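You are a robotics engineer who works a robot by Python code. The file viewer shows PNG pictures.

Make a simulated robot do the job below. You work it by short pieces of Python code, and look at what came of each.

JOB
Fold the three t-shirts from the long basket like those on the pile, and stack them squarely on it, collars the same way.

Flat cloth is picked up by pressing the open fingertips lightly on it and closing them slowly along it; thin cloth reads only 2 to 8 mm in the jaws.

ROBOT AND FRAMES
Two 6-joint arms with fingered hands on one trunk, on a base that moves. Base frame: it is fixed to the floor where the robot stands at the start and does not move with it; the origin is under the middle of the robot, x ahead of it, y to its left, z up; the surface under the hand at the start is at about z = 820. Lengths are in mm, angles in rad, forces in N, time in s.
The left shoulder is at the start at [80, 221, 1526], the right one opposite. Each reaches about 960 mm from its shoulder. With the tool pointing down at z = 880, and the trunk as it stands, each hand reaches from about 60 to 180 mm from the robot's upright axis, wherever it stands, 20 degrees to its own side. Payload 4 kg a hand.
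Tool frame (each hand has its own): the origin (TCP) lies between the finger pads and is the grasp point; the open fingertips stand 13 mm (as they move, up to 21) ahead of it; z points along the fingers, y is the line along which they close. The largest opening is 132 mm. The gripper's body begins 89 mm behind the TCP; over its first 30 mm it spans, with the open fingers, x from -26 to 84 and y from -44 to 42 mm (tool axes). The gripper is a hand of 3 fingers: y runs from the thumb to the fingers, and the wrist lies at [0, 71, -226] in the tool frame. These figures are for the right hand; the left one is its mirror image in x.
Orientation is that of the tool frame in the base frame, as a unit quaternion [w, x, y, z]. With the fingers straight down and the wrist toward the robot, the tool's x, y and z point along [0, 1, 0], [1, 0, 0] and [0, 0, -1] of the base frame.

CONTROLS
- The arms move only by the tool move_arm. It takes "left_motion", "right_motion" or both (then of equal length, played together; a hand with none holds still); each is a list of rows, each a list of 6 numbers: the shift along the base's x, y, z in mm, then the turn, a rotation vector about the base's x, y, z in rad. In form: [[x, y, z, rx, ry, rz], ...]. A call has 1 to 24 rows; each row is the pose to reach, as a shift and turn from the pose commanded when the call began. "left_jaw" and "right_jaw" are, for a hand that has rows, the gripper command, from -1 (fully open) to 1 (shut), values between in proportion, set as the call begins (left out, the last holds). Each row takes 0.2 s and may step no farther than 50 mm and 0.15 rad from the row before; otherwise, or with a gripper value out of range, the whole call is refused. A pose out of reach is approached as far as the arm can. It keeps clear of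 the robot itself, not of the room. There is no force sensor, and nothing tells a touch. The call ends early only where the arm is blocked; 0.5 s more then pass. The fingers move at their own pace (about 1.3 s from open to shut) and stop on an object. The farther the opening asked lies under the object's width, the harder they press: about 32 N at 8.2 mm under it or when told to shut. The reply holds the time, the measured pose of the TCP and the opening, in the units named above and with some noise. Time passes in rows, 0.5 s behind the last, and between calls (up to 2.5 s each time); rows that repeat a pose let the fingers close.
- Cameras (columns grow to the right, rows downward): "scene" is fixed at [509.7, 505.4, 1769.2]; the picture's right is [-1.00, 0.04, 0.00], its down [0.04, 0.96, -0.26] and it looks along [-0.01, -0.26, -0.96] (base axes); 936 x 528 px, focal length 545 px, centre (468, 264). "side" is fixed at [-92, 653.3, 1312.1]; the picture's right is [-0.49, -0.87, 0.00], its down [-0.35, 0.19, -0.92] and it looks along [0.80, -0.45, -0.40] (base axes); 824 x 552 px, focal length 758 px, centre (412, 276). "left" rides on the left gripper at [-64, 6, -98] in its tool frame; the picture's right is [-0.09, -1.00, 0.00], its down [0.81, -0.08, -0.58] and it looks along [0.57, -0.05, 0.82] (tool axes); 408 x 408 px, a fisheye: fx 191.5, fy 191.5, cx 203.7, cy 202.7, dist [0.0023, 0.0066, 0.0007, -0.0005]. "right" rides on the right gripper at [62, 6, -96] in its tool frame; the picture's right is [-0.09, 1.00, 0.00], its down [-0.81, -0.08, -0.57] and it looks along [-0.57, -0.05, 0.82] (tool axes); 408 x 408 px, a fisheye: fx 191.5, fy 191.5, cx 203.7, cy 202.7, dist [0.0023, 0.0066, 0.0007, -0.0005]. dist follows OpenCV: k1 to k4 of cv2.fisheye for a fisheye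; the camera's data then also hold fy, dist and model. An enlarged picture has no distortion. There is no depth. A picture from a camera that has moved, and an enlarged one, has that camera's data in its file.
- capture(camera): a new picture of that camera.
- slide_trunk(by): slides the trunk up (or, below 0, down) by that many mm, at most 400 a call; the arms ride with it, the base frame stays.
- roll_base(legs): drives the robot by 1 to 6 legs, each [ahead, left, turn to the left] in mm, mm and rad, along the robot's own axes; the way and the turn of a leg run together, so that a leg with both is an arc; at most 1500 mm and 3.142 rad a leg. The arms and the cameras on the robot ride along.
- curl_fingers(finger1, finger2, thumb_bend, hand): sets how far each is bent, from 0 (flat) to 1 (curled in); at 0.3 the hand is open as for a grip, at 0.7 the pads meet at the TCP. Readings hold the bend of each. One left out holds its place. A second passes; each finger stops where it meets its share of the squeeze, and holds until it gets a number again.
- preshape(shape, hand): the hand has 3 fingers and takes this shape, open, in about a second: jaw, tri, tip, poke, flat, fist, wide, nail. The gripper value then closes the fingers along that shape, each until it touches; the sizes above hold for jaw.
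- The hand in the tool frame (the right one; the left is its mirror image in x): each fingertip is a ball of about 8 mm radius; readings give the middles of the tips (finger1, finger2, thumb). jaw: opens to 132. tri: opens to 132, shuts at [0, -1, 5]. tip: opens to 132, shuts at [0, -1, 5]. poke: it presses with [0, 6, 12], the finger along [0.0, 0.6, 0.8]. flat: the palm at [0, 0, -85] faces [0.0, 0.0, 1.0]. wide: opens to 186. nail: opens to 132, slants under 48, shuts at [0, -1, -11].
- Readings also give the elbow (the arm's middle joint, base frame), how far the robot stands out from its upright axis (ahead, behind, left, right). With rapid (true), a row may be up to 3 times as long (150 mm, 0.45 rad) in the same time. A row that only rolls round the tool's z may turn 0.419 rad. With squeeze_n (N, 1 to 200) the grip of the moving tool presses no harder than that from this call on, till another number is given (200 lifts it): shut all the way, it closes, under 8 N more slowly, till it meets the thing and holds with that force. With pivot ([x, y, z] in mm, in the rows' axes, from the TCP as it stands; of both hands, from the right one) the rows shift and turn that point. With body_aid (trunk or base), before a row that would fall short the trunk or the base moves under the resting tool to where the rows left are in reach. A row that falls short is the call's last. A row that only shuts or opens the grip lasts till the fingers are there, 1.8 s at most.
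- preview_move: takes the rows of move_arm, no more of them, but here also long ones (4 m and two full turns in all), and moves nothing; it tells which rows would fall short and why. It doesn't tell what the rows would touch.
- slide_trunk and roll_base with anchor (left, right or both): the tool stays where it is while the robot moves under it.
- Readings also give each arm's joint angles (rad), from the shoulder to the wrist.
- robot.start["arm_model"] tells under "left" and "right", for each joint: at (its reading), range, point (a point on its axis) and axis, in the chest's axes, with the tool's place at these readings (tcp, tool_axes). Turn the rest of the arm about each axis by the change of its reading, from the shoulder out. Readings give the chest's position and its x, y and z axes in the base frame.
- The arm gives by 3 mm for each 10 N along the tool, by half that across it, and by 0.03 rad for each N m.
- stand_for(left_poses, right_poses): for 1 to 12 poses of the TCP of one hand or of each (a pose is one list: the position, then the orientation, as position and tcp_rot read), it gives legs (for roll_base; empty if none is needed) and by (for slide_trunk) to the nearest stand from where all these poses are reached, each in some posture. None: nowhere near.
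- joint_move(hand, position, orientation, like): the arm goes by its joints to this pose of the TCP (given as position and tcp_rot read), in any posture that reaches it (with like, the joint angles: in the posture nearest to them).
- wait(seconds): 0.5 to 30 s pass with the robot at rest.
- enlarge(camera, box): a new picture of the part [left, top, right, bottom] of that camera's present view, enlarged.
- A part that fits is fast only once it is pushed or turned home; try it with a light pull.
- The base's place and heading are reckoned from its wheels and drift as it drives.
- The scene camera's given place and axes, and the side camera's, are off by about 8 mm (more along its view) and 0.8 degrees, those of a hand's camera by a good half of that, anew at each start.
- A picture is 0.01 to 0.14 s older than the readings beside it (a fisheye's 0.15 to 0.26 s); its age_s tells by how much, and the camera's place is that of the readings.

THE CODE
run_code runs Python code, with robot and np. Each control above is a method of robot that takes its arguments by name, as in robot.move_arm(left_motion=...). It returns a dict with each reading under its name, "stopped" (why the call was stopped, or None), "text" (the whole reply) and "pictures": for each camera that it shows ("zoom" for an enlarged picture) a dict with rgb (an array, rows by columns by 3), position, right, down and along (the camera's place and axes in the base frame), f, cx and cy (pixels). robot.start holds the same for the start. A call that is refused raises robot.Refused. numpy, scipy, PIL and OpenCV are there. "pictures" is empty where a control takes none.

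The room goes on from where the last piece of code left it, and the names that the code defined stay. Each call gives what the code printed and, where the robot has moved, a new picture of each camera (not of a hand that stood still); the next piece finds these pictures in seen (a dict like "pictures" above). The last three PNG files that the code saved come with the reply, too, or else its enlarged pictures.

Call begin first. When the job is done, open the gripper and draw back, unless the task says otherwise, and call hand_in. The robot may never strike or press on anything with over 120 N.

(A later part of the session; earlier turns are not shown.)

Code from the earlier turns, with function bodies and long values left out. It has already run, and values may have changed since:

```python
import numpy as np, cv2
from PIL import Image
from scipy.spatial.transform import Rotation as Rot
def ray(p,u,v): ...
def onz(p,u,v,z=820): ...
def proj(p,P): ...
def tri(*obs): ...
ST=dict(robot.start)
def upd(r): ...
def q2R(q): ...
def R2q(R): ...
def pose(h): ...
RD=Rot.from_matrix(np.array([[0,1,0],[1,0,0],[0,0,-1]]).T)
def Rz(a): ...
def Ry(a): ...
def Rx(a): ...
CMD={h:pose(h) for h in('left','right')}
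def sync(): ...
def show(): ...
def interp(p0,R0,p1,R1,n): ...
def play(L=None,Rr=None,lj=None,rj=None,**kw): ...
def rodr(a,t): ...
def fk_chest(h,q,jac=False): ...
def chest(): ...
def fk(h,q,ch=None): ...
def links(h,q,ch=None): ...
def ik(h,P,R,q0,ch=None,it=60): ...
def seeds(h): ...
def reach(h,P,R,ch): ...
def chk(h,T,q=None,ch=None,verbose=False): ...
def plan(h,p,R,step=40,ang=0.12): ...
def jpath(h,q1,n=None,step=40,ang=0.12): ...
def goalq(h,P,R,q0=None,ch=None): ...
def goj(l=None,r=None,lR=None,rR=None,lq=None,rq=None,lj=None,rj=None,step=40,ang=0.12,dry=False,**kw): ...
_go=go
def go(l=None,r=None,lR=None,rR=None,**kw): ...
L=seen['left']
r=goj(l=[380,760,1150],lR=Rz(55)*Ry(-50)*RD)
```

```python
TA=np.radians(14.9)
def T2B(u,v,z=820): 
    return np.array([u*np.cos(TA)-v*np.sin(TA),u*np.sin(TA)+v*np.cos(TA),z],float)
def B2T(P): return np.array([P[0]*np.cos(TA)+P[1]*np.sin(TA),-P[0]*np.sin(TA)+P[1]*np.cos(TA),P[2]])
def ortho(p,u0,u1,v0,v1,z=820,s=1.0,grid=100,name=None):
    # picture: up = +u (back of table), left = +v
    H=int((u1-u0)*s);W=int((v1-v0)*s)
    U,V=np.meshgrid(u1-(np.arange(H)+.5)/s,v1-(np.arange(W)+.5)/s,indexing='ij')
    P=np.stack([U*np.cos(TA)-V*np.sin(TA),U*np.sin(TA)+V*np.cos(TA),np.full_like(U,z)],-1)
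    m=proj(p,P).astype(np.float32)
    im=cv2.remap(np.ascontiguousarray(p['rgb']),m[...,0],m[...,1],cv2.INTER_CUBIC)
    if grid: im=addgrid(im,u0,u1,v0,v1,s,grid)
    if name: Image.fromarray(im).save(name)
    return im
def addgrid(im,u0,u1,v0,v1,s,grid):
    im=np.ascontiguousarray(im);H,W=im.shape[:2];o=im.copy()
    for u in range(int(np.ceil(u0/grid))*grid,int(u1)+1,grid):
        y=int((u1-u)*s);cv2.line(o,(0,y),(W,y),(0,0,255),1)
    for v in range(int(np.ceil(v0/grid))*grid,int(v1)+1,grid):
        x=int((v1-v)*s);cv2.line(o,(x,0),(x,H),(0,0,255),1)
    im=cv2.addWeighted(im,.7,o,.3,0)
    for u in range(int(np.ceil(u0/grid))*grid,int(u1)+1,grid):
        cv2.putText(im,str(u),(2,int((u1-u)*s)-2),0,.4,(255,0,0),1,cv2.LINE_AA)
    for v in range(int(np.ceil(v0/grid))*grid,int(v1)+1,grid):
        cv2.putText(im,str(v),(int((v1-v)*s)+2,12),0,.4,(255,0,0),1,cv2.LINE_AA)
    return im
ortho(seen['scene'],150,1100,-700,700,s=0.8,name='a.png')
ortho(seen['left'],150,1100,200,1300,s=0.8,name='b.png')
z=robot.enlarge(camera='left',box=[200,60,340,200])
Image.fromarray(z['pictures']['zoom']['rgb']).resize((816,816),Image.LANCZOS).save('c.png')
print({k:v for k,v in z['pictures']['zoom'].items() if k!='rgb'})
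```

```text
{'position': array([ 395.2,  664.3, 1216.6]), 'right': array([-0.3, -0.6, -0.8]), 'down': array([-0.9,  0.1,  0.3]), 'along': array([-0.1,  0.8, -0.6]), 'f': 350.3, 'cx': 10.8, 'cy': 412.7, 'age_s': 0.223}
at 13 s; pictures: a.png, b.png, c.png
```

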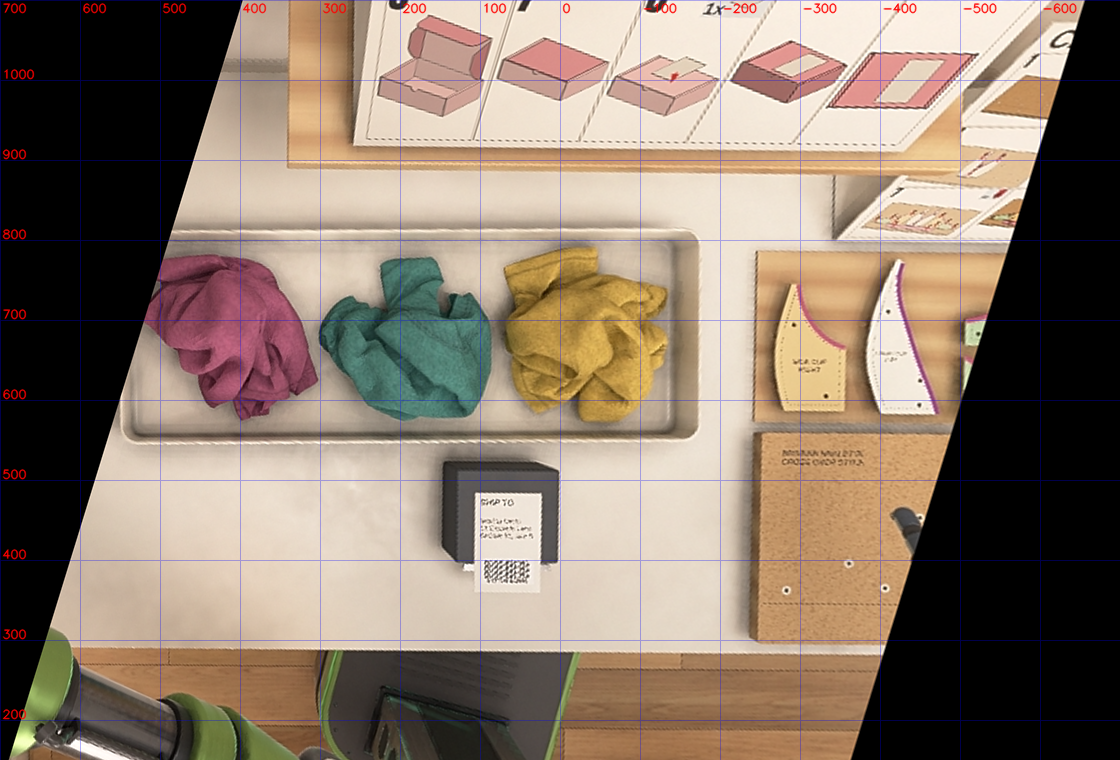

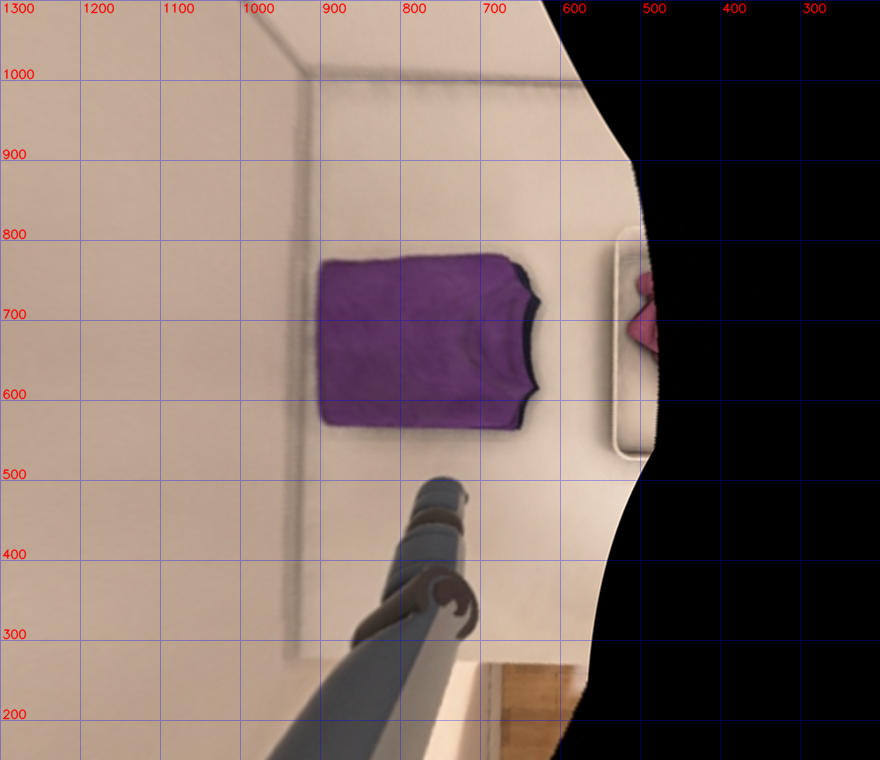

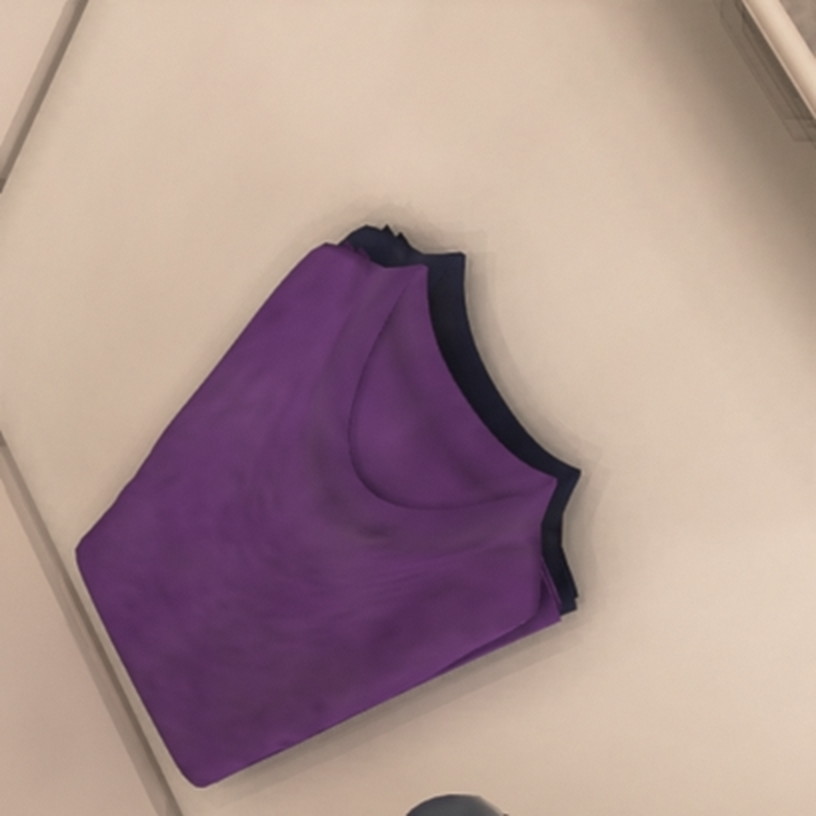

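```python
np.set_printoptions(precision=2,suppress=True,linewidth=150)
goj(r=[420,-420,1250],rR=Rz(-35)*Ry(-80)*RD,l=[330,600,1250],lR=Rz(60)*Ry(-80)*RD,dry=True)
r=goj(r=[420,-420,1250],rR=Rz(-35)*Ry(-80)*RD,l=[330,600,1250],lR=Rz(60)*Ry(-80)*RD)
show()
def view(p,yaw,pitch,fov=100,W=800,H=600,name=None):
    f=W/2/np.tan(np.radians(fov/2));R=(Rz(yaw)*Ry(pitch)).as_matrix()
    X,Y=np.meshgrid(np.arange(W)-W/2,np.arange(H)-H/2)
    D=R[:,0]*f-X[...,None]*R[:,1]-Y[...,None]*R[:,2]
    m=proj(p,np.array(p['position'])+D).astype(np.float32)
    im=cv2.remap(np.ascontiguousarray(p['rgb']),m[...,0],m[...,1],cv2.INTER_CUBIC)
    if name: Image.fromarray(im).save(name)
    return im
view(r['pictures']['right'],-70,10,110,name='a.png');view(r['pictures']['left'],95,10,110,name='b.png')
```

```text
Traceback (most recent call last):
  File "code10", line 3, in <module>
    goj(r=[420,-420,1250],rR=Rz(-35)*Ry(-80)*RD,l=[330,600,1250],lR=Rz(60)*Ry(-80)*RD,dry=True)
    ~~~^^^^^^^^^^^^^^^^^^^^^^^^^^^^^^^^^^^^^^^^^^^^^^^^^^^^^^^^^^^^^^^^^^^^^^^^^^^^^^^^^^^^^^^^
  File "code7", line 8, in goj
    if e>5e-3: raise Exception(f'{h} unreachable {e} {q}')
               ^^^^^^^^^^^^^^^^^^^^^^^^^^^^^^^^^^^^^^^^^^^
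Exception: right unreachable 0.16034633005145588 [ 0.44 -0.36  0.    2.57 -0.11 -1.6   0.13]
at 13 s; pictures: none, as the robot has not moved
```

```python
goj(r=[480,-560,1220],rR=Rz(-40)*Ry(-75)*RD,l=[330,720,1220],lR=Rz(60)*Ry(-75)*RD,dry=True)
r=goj(r=[480,-560,1220],rR=Rz(-40)*Ry(-75)*RD,l=[330,720,1220],lR=Rz(60)*Ry(-75)*RD)
show()
def view(p,yaw,pitch,fov=100,W=800,H=600,name=None):
    f=W/2/np.tan(np.radians(fov/2));R=(Rz(yaw)*Ry(pitch)).as_matrix()
    X,Y=np.meshgrid(np.arange(W)-W/2,np.arange(H)-H/2)
    D=R[:,0]*f-X[...,None]*R[:,1]-Y[...,None]*R[:,2]
    m=proj(p,np.array(p['position'])+D).astype(np.float32)
    im=cv2.remap(np.ascontiguousarray(p['rgb']),m[...,0],m[...,1],cv2.INTER_CUBIC)
    if name: Image.fromarray(im).save(name)
    return im
view(r['pictures']['right'],-75,15,115,name='a.png');view(r['pictures']['left'],95,15,115,name='b.png')
```

```text
left [1.13, 0.09, 0.0, 2.17, 0.05, -1.66, -0.07] [[377.0, 758.0, 1153.0], [373.0, 757.0, 1157.0], [370.0, 755.0, 1161.0], [367.0, 752.0, 1165.0], [363.0, 750.0, 1170.0], [359.0, 747.0, 1175.0], [355.0, 744.0, 1180.0], [351.0, 741.0, 1186.0], [347.0, 737.0, 1192.0], [343.0, 733.0, 1199.0], [339.0, 729.0, 1205.0], [334.0, 725.0, 1213.0], [330.0, 720.0, 1220.0]]
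right [0.7, 0.02, 0.0, 2.27, 0.0, -1.67, -0.0] [[569.0, -153.0, 1109.0], [576.0, -186.0, 1118.0], [581.0, -220.0, 1127.0], [582.0, -255.0, 1136.0], [582.0, -290.0, 1145.0], [578.0, -326.0, 1154.0], [572.0, -361.0, 1163.0], [563.0, -396.0, 1173.0], [552.0, -431.0, 1182.0], [538.0, -465.0, 1191.0], [521.0, -498.0, 1201.0], [502.0, -530.0, 1210.0], [480.0, -560.0, 1220.0]]
left [ 332.5  716.2 1220.8] z [0.48, 0.84, -0.25] y [0.13, 0.22, 0.97] w 132.0 j [1.131, 0.087, 0.0, 2.187, 0.047, -1.66, -0.059] el [109.7, 283.5, 1153.9]
right [ 478.4 -560.8 1221.7] z [0.74, -0.62, -0.26] y [0.2, -0.17, 0.97] w 131.7 j [0.724, 0.009, 0.0, 2.281, 0.019, -1.677, -0.021] el [110.0, -246.4, 1150.7]
base [-0.2, -1.8, 0.0] chest [1.9, 0.6, 1525.5] t 15.9
Traceback (most recent call last):
  File "code11", line 13, in <module>
    view(r['pictures']['right'],-75,15,115,name='a.png');view(r['pictures']['left'],95,15,115,name='b.png')
         ~~~~~~~~~~~~~^^^^^^^^^
KeyError: 'right'
at 16 s; pictures: scene, right, left, side
```

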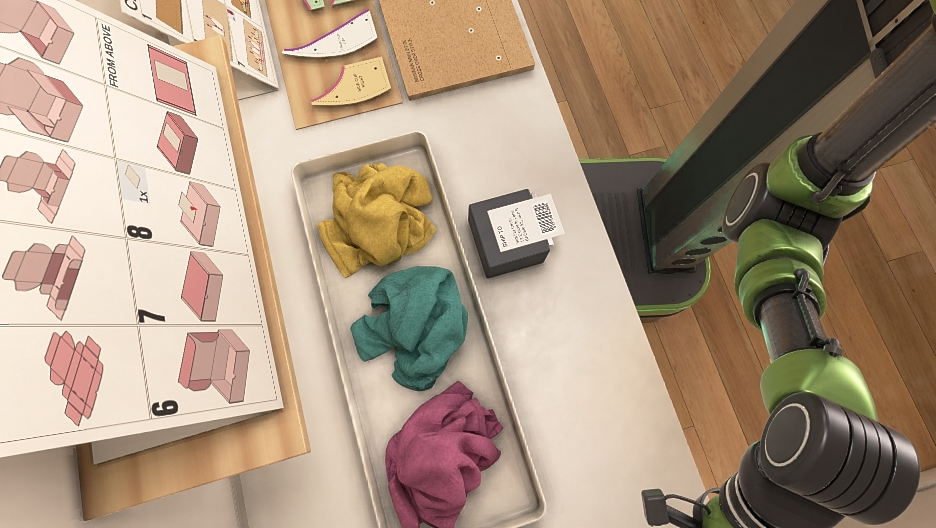

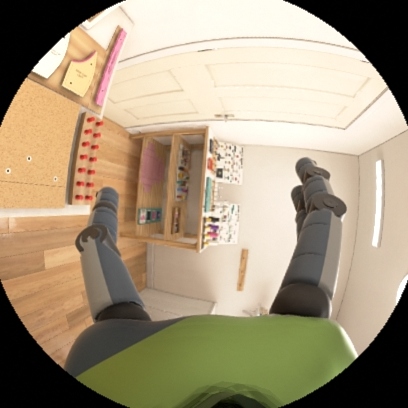

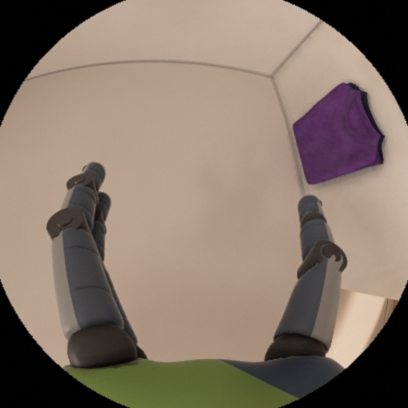

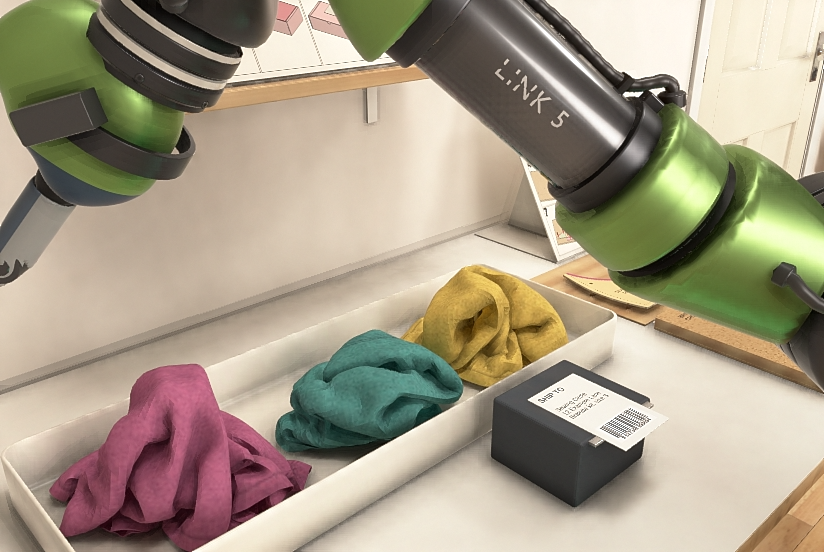

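```python
def cap(c): return robot.capture(camera=c)['pictures'][c]
view(seen['right'],-75,15,115,name='a.png')
q=np.array(ST['right_joint angles']);q[0]=1.75
r=goj(rq=q)
p=cap('right');view(p,-135,15,115,name='b.png')
q[6]=0; q[4]=0
print(p['along'])
show()
```

```text
[-0.68 -0.68 -0.27]
left [ 332.8  716.7 1221.9] z [0.48, 0.84, -0.25] y [0.13, 0.22, 0.97] w 132.0 j [1.129, 0.087, 0.0, 2.187, 0.047, -1.658, -0.059] el [109.7, 283.5, 1153.9]
right [ -10.7 -743.7 1222.2] z [-0.14, -0.96, -0.26] y [-0.05, -0.26, 0.97] w 131.7 j [1.763, 0.026, 0.0, 2.265, 0.031, -1.681, -0.028] el [68.7, -267.6, 1153.4]
base [-0.2, -1.8, 0.0] chest [0.3, 0.3, 1526.1] t 19.7
at 20 s; pictures: scene, right, side, a.png, b.png
```

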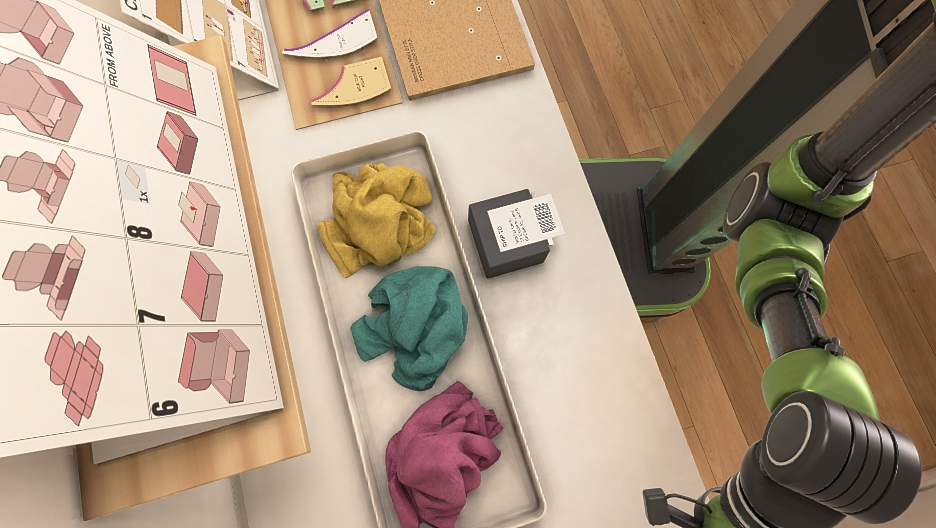

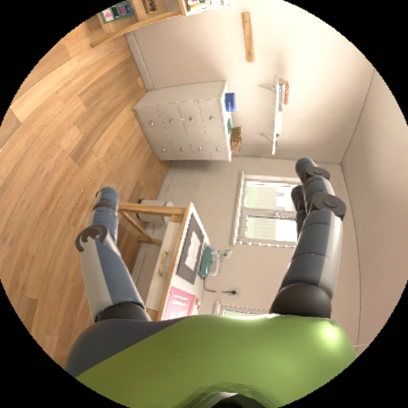

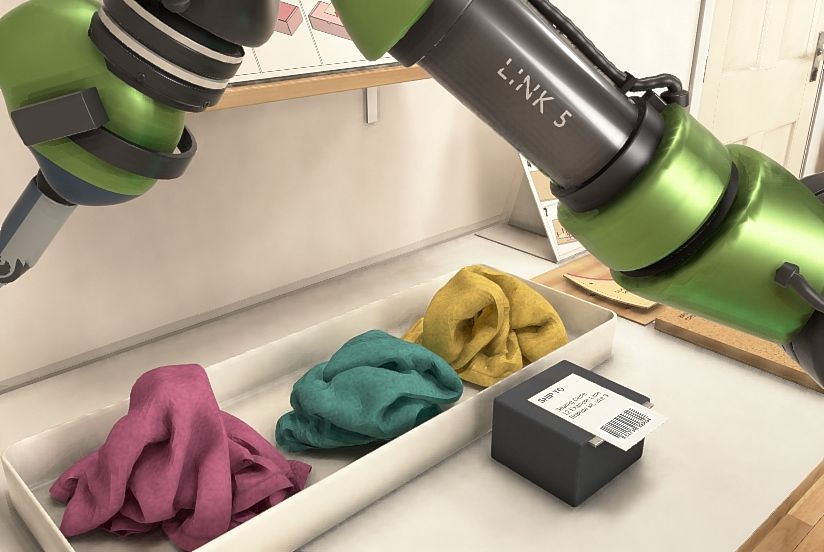

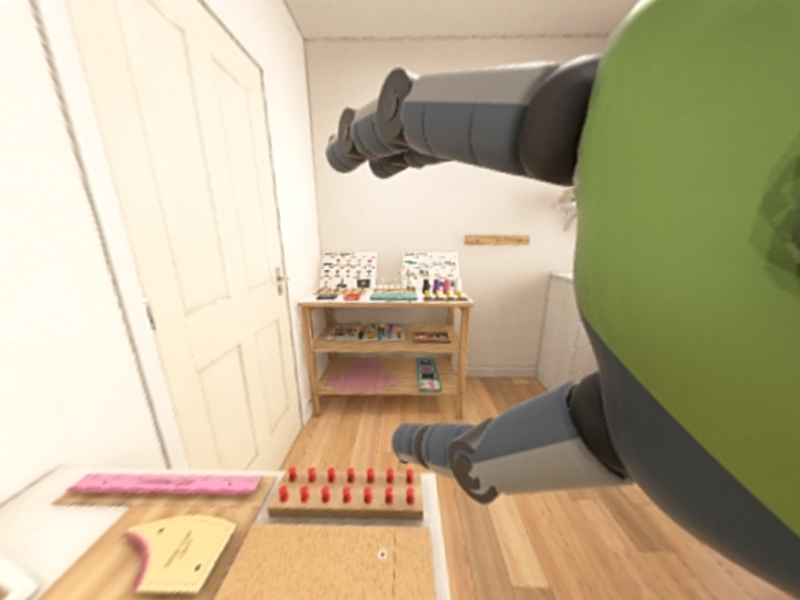

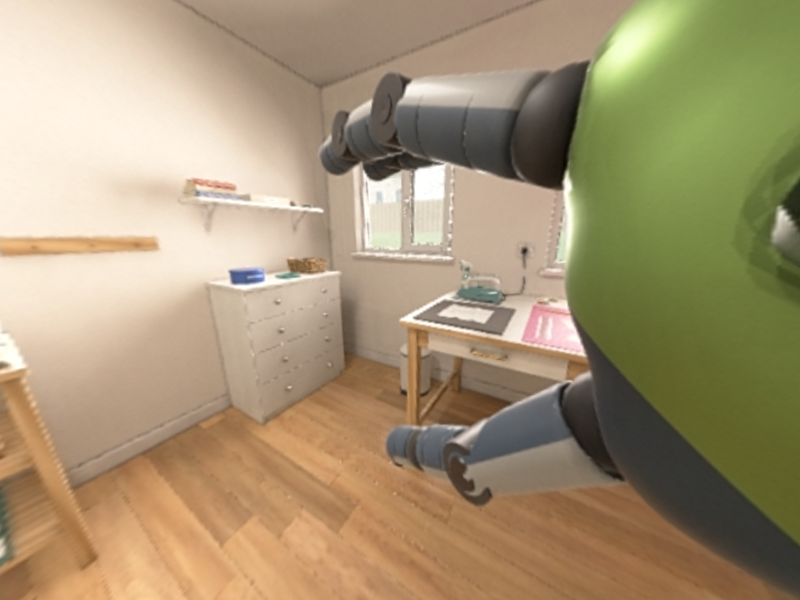

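```python
p0,R0=CMD['right']
goj(r=[-200,-650,1230],rR=Rz(-60)*R0,dry=True)
r=goj(r=[-200,-650,1230],rR=Rz(-60)*R0)
p=cap('right');view(p,175,15,115,name='b.png')
print(p['along'])
show()
```

```text
right [1.82, 0.12, 0.0, 2.17, -0.51, -1.86, 0.69] [[-32.0, -736.0, 1218.0], [-54.0, -732.0, 1216.0], [-76.0, -726.0, 1215.0], [-97.0, -719.0, 1215.0], [-117.0, -710.0, 1215.0], [-136.0, -701.0, 1217.0], [-154.0, -690.0, 1219.0], [-171.0, -677.0, 1222.0], [-186.0, -664.0, 1226.0], [-200.0, -650.0, 1230.0]]
[-0.93  0.25 -0.26]
left [ 332.6  716.6 1222. ] z [0.48, 0.84, -0.25] y [0.13, 0.22, 0.97] w 132.0 j [1.131, 0.087, 0.0, 2.187, 0.047, -1.658, -0.059] el [109.7, 283.5, 1153.9]
right [-202.4 -653.  1230.2] z [-0.9, -0.36, -0.26] y [-0.24, -0.09, 0.97] w 131.7 j [1.84, 0.134, 0.0, 2.155, -0.497, -1.848, 0.681] el [58.5, -305.9, 1159.1]
base [-0.2, -1.8, 0.0] chest [0.1, 0.1, 1526.1] t 22.3
at 22 s; pictures: scene, right, side, b.png
```

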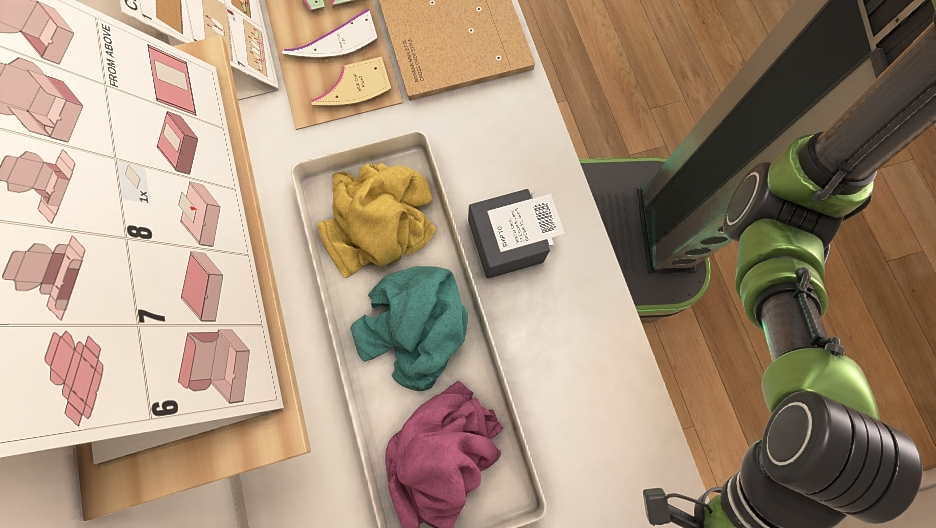

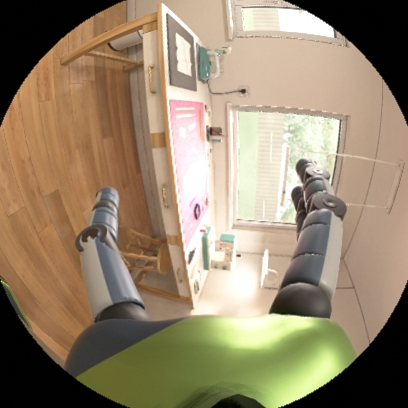

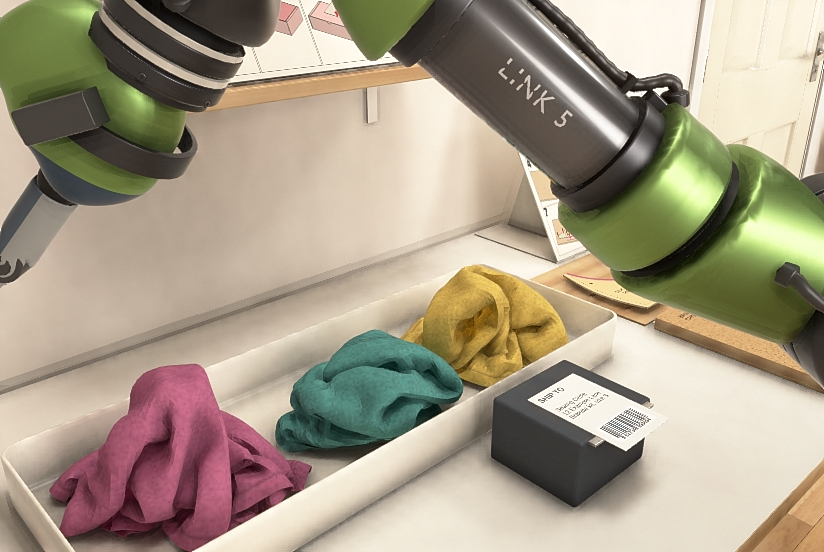

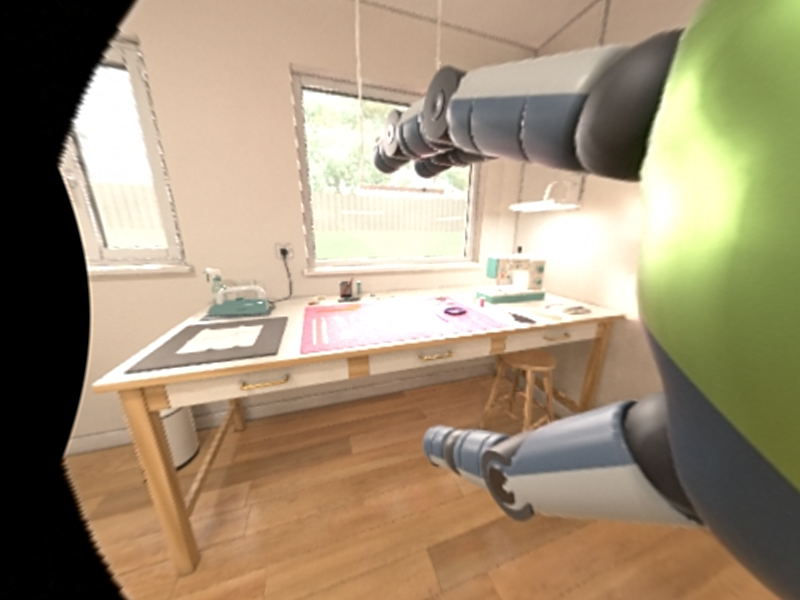

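```python
qr=[0.3,-0.1,0,2.25,0,-1.7,0]; ql=[0.1,-0.1,0,2.25,0,-1.7,0]
print(fk('right',qr)[0],fk('left',ql)[0])
r=goj(rq=qr,lq=ql,step=48,ang=0.14)
t=T2B(-60,400)
def roll_to(u,v,head=None,**kw):
    x,y,h=ST['robot x, y, heading'];t=T2B(u,v);head=TA if head is None else head
    if abs(head-h)>0.01:
        upd(robot.roll_base(legs=[[0,0,float(head-h)]],**kw));x,y,h=ST['robot x, y, heading']
    d=t[:2]-[x,y]
    r=upd(robot.roll_base(legs=[[float(d[0]*np.cos(h)+d[1]*np.sin(h)),float(-d[0]*np.sin(h)+d[1]*np.cos(h)),0]],**kw))
    sync();return r
r=roll_to(-60,400)
show();print(ST['stands out'])
```

```text
[ 538.43 -364.91 1149.07] [ 557.56  268.24 1149.73]
left [ 310.5  768.6 1150.7] z [0.85, 0.33, -0.4] y [0.37, 0.15, 0.92] w 132.0 j [0.087, -0.105, 0.0, 2.264, -0.009, -1.7, 0.014] el [-143.3, 593.7, 1149.5]
right [ 452.5  153.1 1152.8] z [0.91, -0.02, -0.41] y [0.41, -0.01, 0.91] w 131.7 j [0.314, -0.117, 0.0, 2.281, 0.01, -1.71, -0.014] el [-31.2, 168.9, 1148.4]
base [-161.8, 365.0, 0.267] chest [-158.8, 363.9, 1525.7] t 32.1
[608.0, 290.0, 300.0, 395.0]
at 32 s; pictures: scene, right, left, side
```

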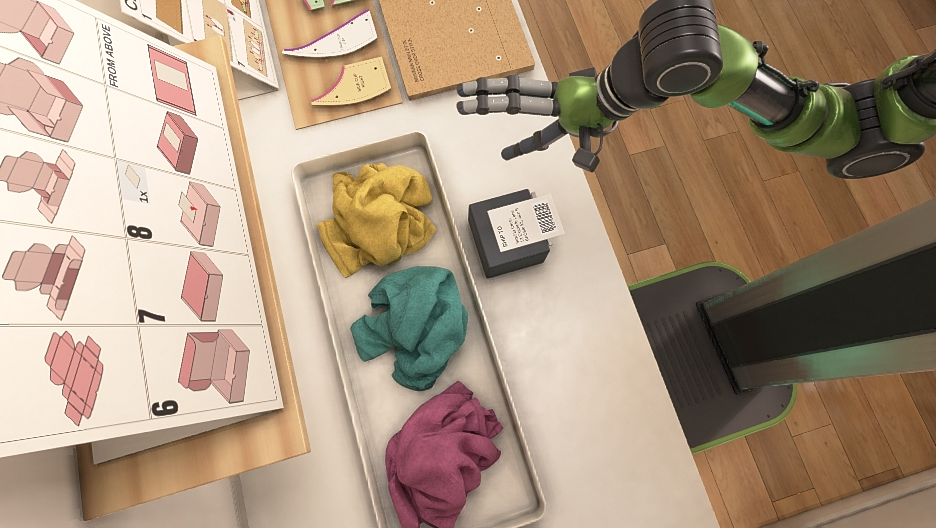

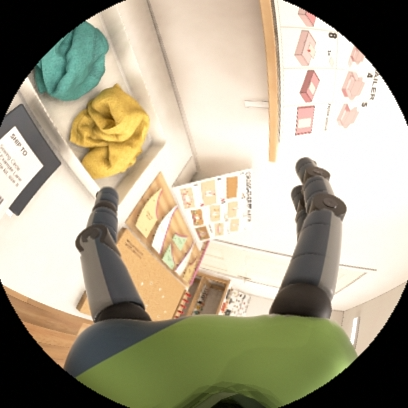

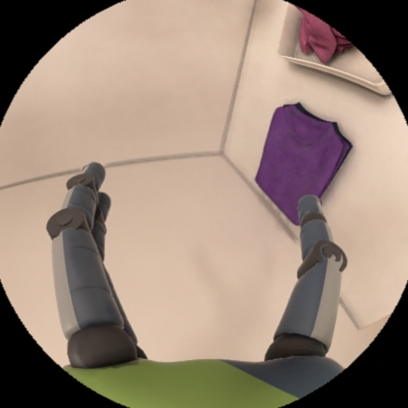

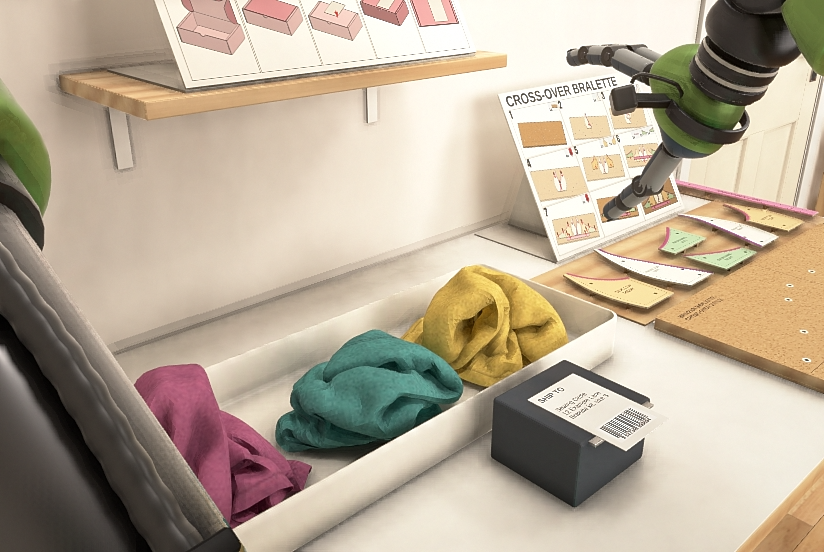

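```python
def O(yaw,tilt=0,tdir=0):
    # yaw of hand about its z (0: fingers far side, 90: fingers to the left); tilt: fingers lean toward direction tdir (0 = back of table, 90 = left)
    return Rz(np.degrees(TA)+tdir)*Ry(-tilt)*Rz(yaw-tdir)*RD
def showT():
    for h in('left','right'):
        p,R=pose(h); print(h,'T',np.round(B2T(p),1).tolist(),'w',ST[h+'_grip_width'],'j',np.round(ST[h+'_joint angles'],2).tolist())
    x,y,hh=ST['robot x, y, heading'];print('baseT',np.round(B2T([x,y,0])[:2],1),hh,'chestz',ST['chest position'][2],'t',ST['clock'])
r=goj(l=T2B(600,720,1050),lR=O(90,35))
showT();print([np.round(B2T(p)) for p in links('left',ST['left_joint angles'])])
pA=cap('left')
zA=robot.enlarge(camera='left',box=[100,60,310,270])['pictures']['zoom']
ortho(pA,500,850,560,950,z=845,s=2,grid=50,name='a.png')
Image.fromarray(zA['rgb']).resize((816,816),Image.LANCZOS).save('b.png')
```

```text
left T [598.7, 719.6, 1049.7] w 132.0 j [0.37, 0.3, 0.0, 1.55, 0.86, -1.58, 1.1]
right T [477.7, 33.1, 1151.7] w 131.7 j [0.32, -0.12, 0.0, 2.28, 0.01, -1.71, -0.01]
baseT [-62.4 394.3] 0.267 chestz 1525.8 t 35.6
[array([  15.,  613., 1630.]), array([  15.,  613., 1526.]), array([ 152.,  666., 1179.]), array([ 259.,  709., 1173.]), array([ 467.,  791., 1237.]), array([ 498.,  746., 1193.]), array([ 597.,  720., 1053.])]
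at 36 s; pictures: scene, left, side, a.png, b.png
```

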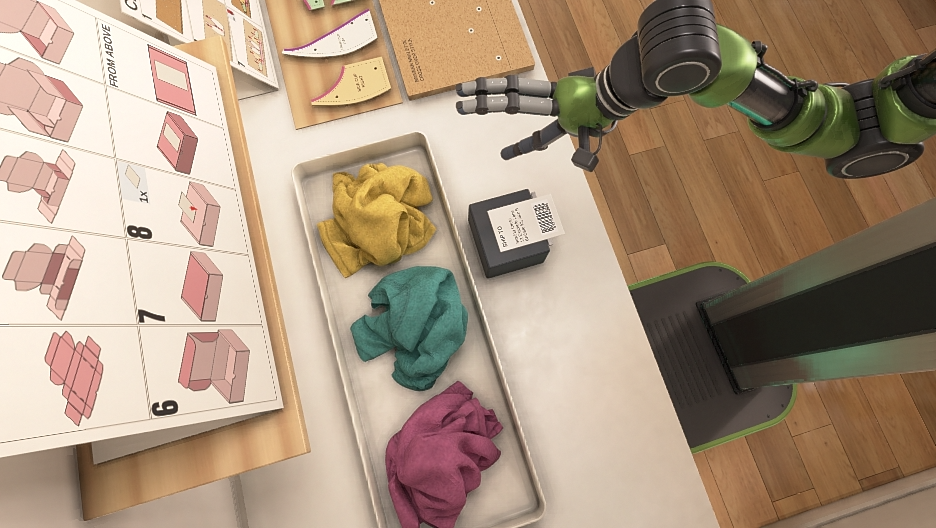

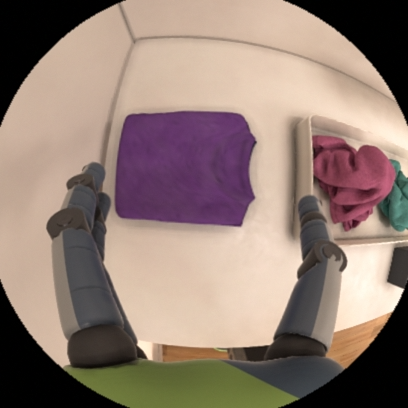

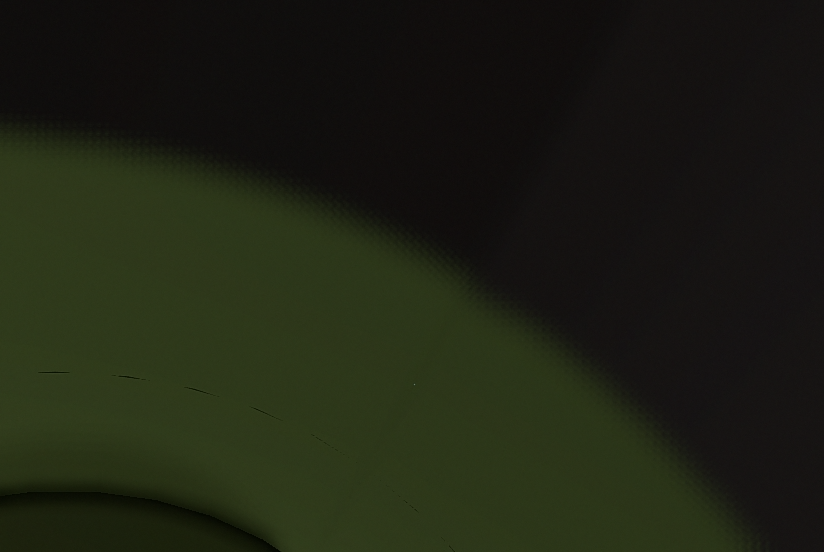

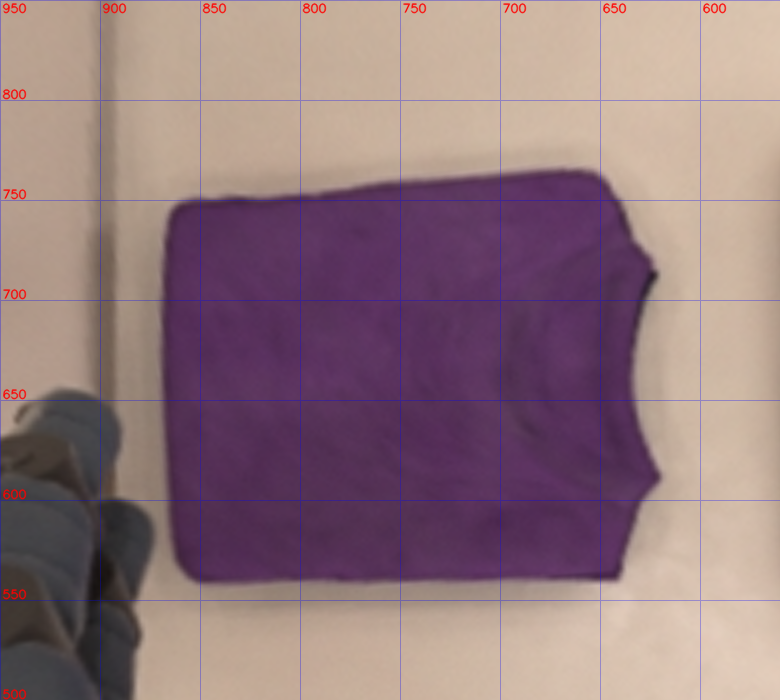

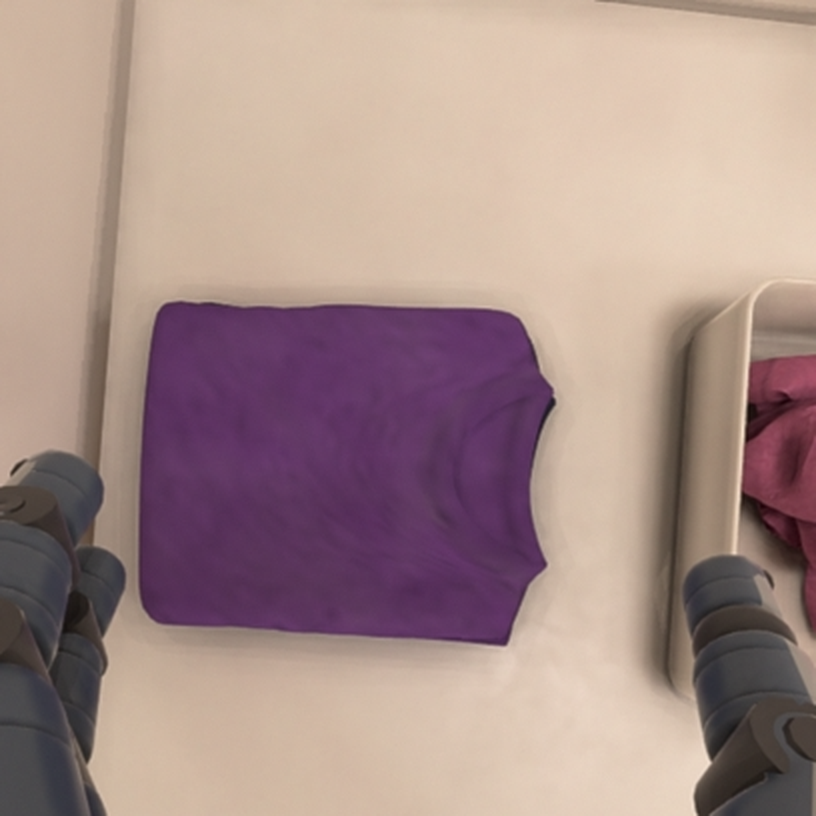

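```python
OBS={'table':([288,-900,760],[1010,920,819]),'lwall':([-2000,905,0],[1200,1200,2500]),'bwall':([1005,-2000,0],[1300,1200,2500]),
 'shelf':([780,-520,1140],[1010,345,1560]),'basket':([548,-150,819],[800,545,890]),'printer':([375,15,819],[520,148,885]),'cork':([295,-700,819],[800,-230,845])}
def body_spheres(h,q,ch=None):
    Lk=links(h,q,ch);P,R=fk(h,q,ch);s=1 if h=='right' else -1
    S=[('elbow',Lk[2],80),('fore',Lk[3],60),('fore',(Lk[3]+Lk[4])/2,50),('wrist',Lk[4],68),('flange',Lk[5],50),
       ('palm',P+R@[0,5,-125],50),('cam',P+R@[s*66,6,-100],24),('fing',P+R@[0,0,-60],25)]
    return S
def clear(h,q,ch=None,skip=()):
    w=(1e9,None,None)
    for n,c,rad in body_spheres(h,q,ch):
        t=B2T(c)
        for k,(lo,hi) in OBS.items():
            if k in skip: continue
            d=np.linalg.norm(np.maximum(0,np.maximum(np.array(lo)-t,t-np.array(hi))))-rad
            if d<w[0]: w=(round(float(d)),n,k)
    return w
def selfclear(ql,qr):
    return min((round(float(np.linalg.norm(a[1]-b[1])-a[2]-b[2])),a[0],b[0]) for a in body_spheres('left',ql) for b in body_spheres('right',qr))
_play=play
def play(L=None,Rr=None,lj=None,rj=None,force=False,dry=False,**kw):
    n=len(L or Rr);Q={h:np.array(ST[h+'_joint angles'],float) for h in('left','right')};w=(1e9,);sw=(1e9,);mm=9
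    for i in range(n):
        for h,T in(('left',L),('right',Rr)):
            if T is None: continue
            q,e,m=ik(h,T[i][0],T[i][1],Q[h]);Q[h]=q;mm=min(mm,m)
            if e>0.02 and not force: raise Exception(f'{h} row {i}/{n} infeasible e={e:.3f} q={np.round(q,2)}')
            c=clear(h,q)+(h,i)
            if c[0]<w[0]: w=c
        s=selfclear(Q['left'],Q['right'])+(i,)
        if s[0]<sw[0]: sw=s
    if dry or w[0]<15 or sw[0]<10: print('clearance',w,'self',sw,'margin %.2f'%mm)
    if dry: return Q
    if (w[0]<0 or sw[0]<-15) and not force: raise Exception('collision')
    return _play(L,Rr,lj,rj,**kw)
r=goj(l=T2B(470,700,885),lR=O(90,70))
showT()
pB=cap('left');c=proj(pB,T2B(620,750,835));print(c)
zB=robot.enlarge(camera='left',box=[int(c[0]-90),int(c[1]-90),int(c[0]+90),int(c[1]+90)])['pictures']['zoom']
Image.fromarray(zB['rgb']).resize((816,816),Image.LANCZOS).save('b.png')
```

```text
left T [470.1, 698.0, 885.9] w 132.0 j [0.57, -0.11, 0.0, 1.22, 1.44, -1.22, -0.17]
right T [477.2, 30.2, 1152.3] w 131.7 j [0.31, -0.12, 0.0, 2.28, 0.01, -1.71, -0.01]
baseT [-62.4 394.3] 0.267 chestz 1525.6 t 37.6
[165.62 127.93]
at 38 s; pictures: scene, left, side, b.png
```

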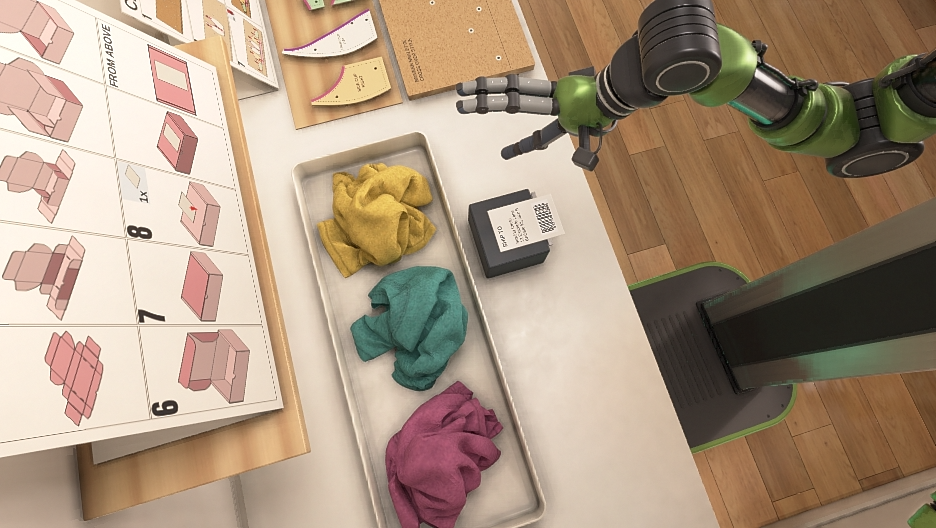

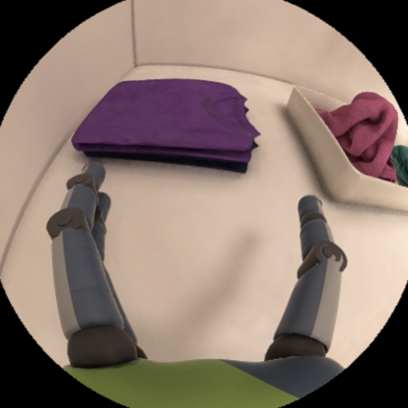

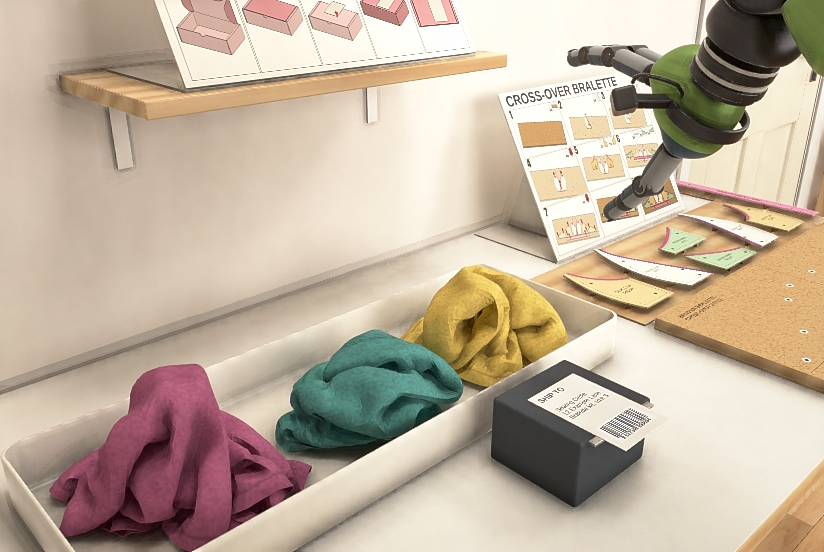

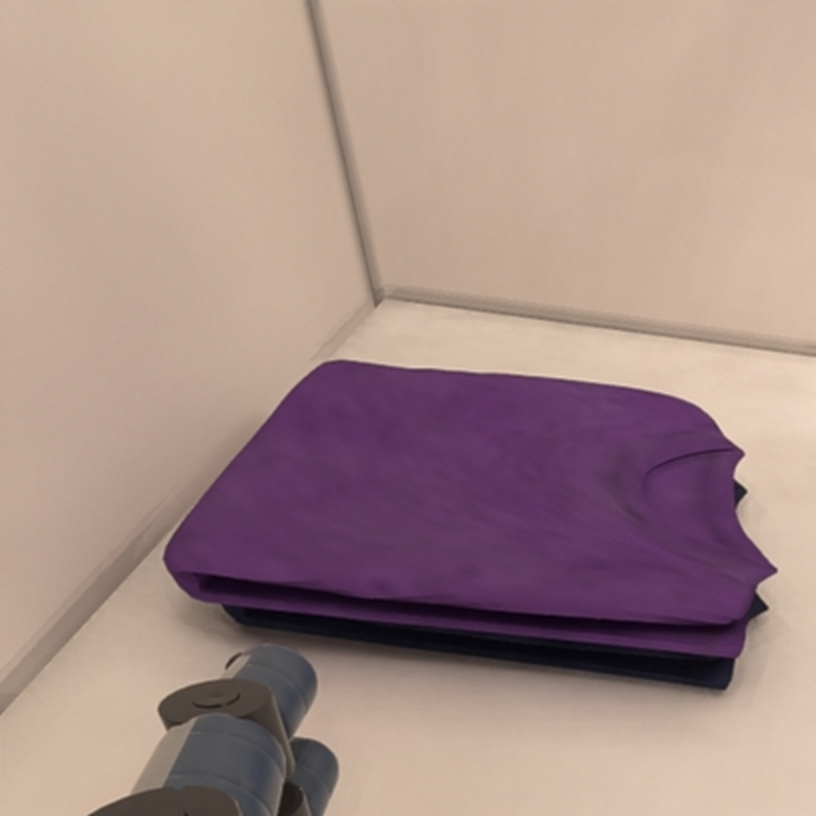

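```python
z1=robot.enlarge(camera='left',box=[200,105,275,180])['pictures']['zoom']
z2=robot.enlarge(camera='left',box=[60,110,135,185])['pictures']['zoom']
im=np.hstack([z1['rgb'],z2['rgb']]).astype(float)/255
Image.fromarray((np.clip(im**0.55,0,1)*255).astype(np.uint8)).resize((1428,714),Image.LANCZOS).save('a.png')
for n,a,b in(('neck near',(547,567),(777,572)),('neck far',(553,393),(745,453)),('fold near',(145,615),(165,560)),('fold far',(165,303),(330,361)),('shoulder near',(508,644),(742,622))):
    X,e=tri((zA,a[0]/2,a[1]/2),(zB,b[0]/2,b[1]/2));print(n,B2T(X),e)
X,e=tri((pA,135,40),(pB,135,66));print('corner',B2T(X),e)
```

```text
neck near [609.3  621.1  846.47] [2.9591147814636742, 2.9591147814634766]
neck far [715.22 625.41 849.39] [1.7413232177467781, 1.7413232177466405]
fold near [562.01 854.63 858.37] [1.9797505855890407, 1.9797505855891708]
fold far [738.71 855.1  862.82] [2.2472073142018623, 2.247207314201925]
shoulder near [561.17 644.65 855.24] [3.468024518806514, 3.4680245188066205]
corner [968.15 904.66 832.39] [4.945966889545656, 4.945966889545702]
at 38 s; pictures: a.png
```

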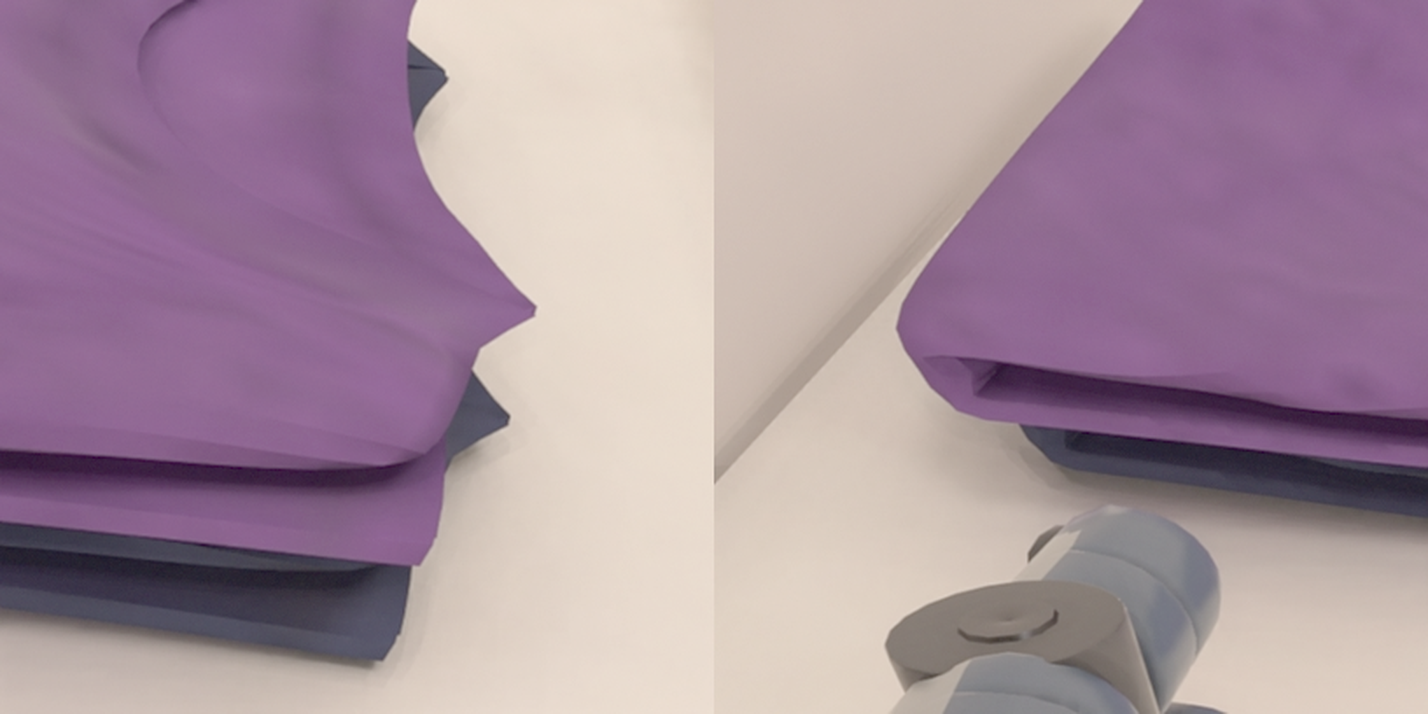

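```python
r=goj(l=T2B(430,680,1050),lR=O(90,45))
P=[]
for i in range(6):
    r=upd(robot.wait(seconds=0.5));P.append(r['left_position']+r['right_position'])
print(np.array(P),CMD['left'][0],CMD['right'][0])
for sh in('tip','tri','jaw'):
    r=upd(robot.preshape(shape=sh,hand='left'));print(sh,r['left_fingertips'],r['left_bend'])
    for j in(0,0.5,1):
        r=upd(robot.move_arm(left_motion=[[0]*6],left_jaw=j));print('  ',j,r['left_grip_width'],r['left_fingertips'],r['left_bend'],r['clock'])
```

```text
[[ 242.2  767.1 1051.8  453.2  151.8 1152.5]
 [ 242.4  767.3 1051.6  453.4  152.  1152.4]
 [ 242.4  767.3 1051.6  453.4  152.  1152.4]
 [ 242.4  767.3 1051.6  453.4  152.  1152.4]
 [ 242.4  767.3 1051.6  453.4  152.  1152.4]
 [ 242.4  767.3 1051.6  453.4  152.  1152.4]] [ 240.7   767.71 1050.01] [ 452.5  153.1 1152.8]
tip [[-12.0, 73.3, 4.8], [12.0, 73.8, 5.4], [1.0, -75.1, 4.0]] [0.3, 0.3, 0.3]
   0 65.3 [[-11.8, 40.1, 5.0], [12.1, 40.6, 5.5], [0.0, -42.4, 3.9]] [0.5, 0.5, 0.5] 45.0
   0.5 33.0 [[-11.2, 24.0, 4.6], [12.1, 24.1, 4.6], [-0.3, -25.1, 4.9]] [0.6, 0.6, 0.6] 46.5
   1 0.0 [[-11.0, 2.9, 2.8], [11.7, 2.6, 2.5], [-0.2, 1.3, 0.2]] [0.73, 0.73, 0.73] 48.4
tri [[-11.9, 68.4, 6.8], [11.9, 69.1, 7.6], [0.1, -70.8, 6.3]] [0.33, 0.33, 0.3]
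   0 65.6 [[-11.6, 40.8, 5.1], [11.7, 41.2, 4.9], [0.0, -42.2, 3.9]] [0.5, 0.5, 0.5] 51.1
   0.5 32.2 [[-11.3, 23.8, 5.1], [12.6, 24.7, 5.1], [0.1, -25.0, 4.1]] [0.6, 0.6, 0.6] 52.8
   1 0.3 [[-11.4, 1.3, 2.7], [12.5, 0.8, 3.6], [-0.2, 2.0, -0.8]] [0.73, 0.73, 0.76] 54.6
jaw [[-12.6, 66.8, 8.0], [12.3, 66.7, 7.9], [-0.4, -71.8, 5.5]] [0.34, 0.34, 0.31]
   0 64.8 [[-12.5, 39.9, 4.7], [12.3, 40.2, 4.5], [0.3, -40.7, 3.3]] [0.5, 0.5, 0.5] 57.4
   0.5 33.1 [[-12.8, 24.0, 4.9], [12.3, 23.7, 4.4], [0.4, -25.4, 3.6]] [0.61, 0.61, 0.6] 58.7
   1 0.0 [[-11.5, 4.4, 3.6], [11.1, 4.5, 3.5], [-0.2, -0.3, 1.9]] [0.72, 0.72, 0.71] 60.7
at 61 s; pictures: scene, left, side
```

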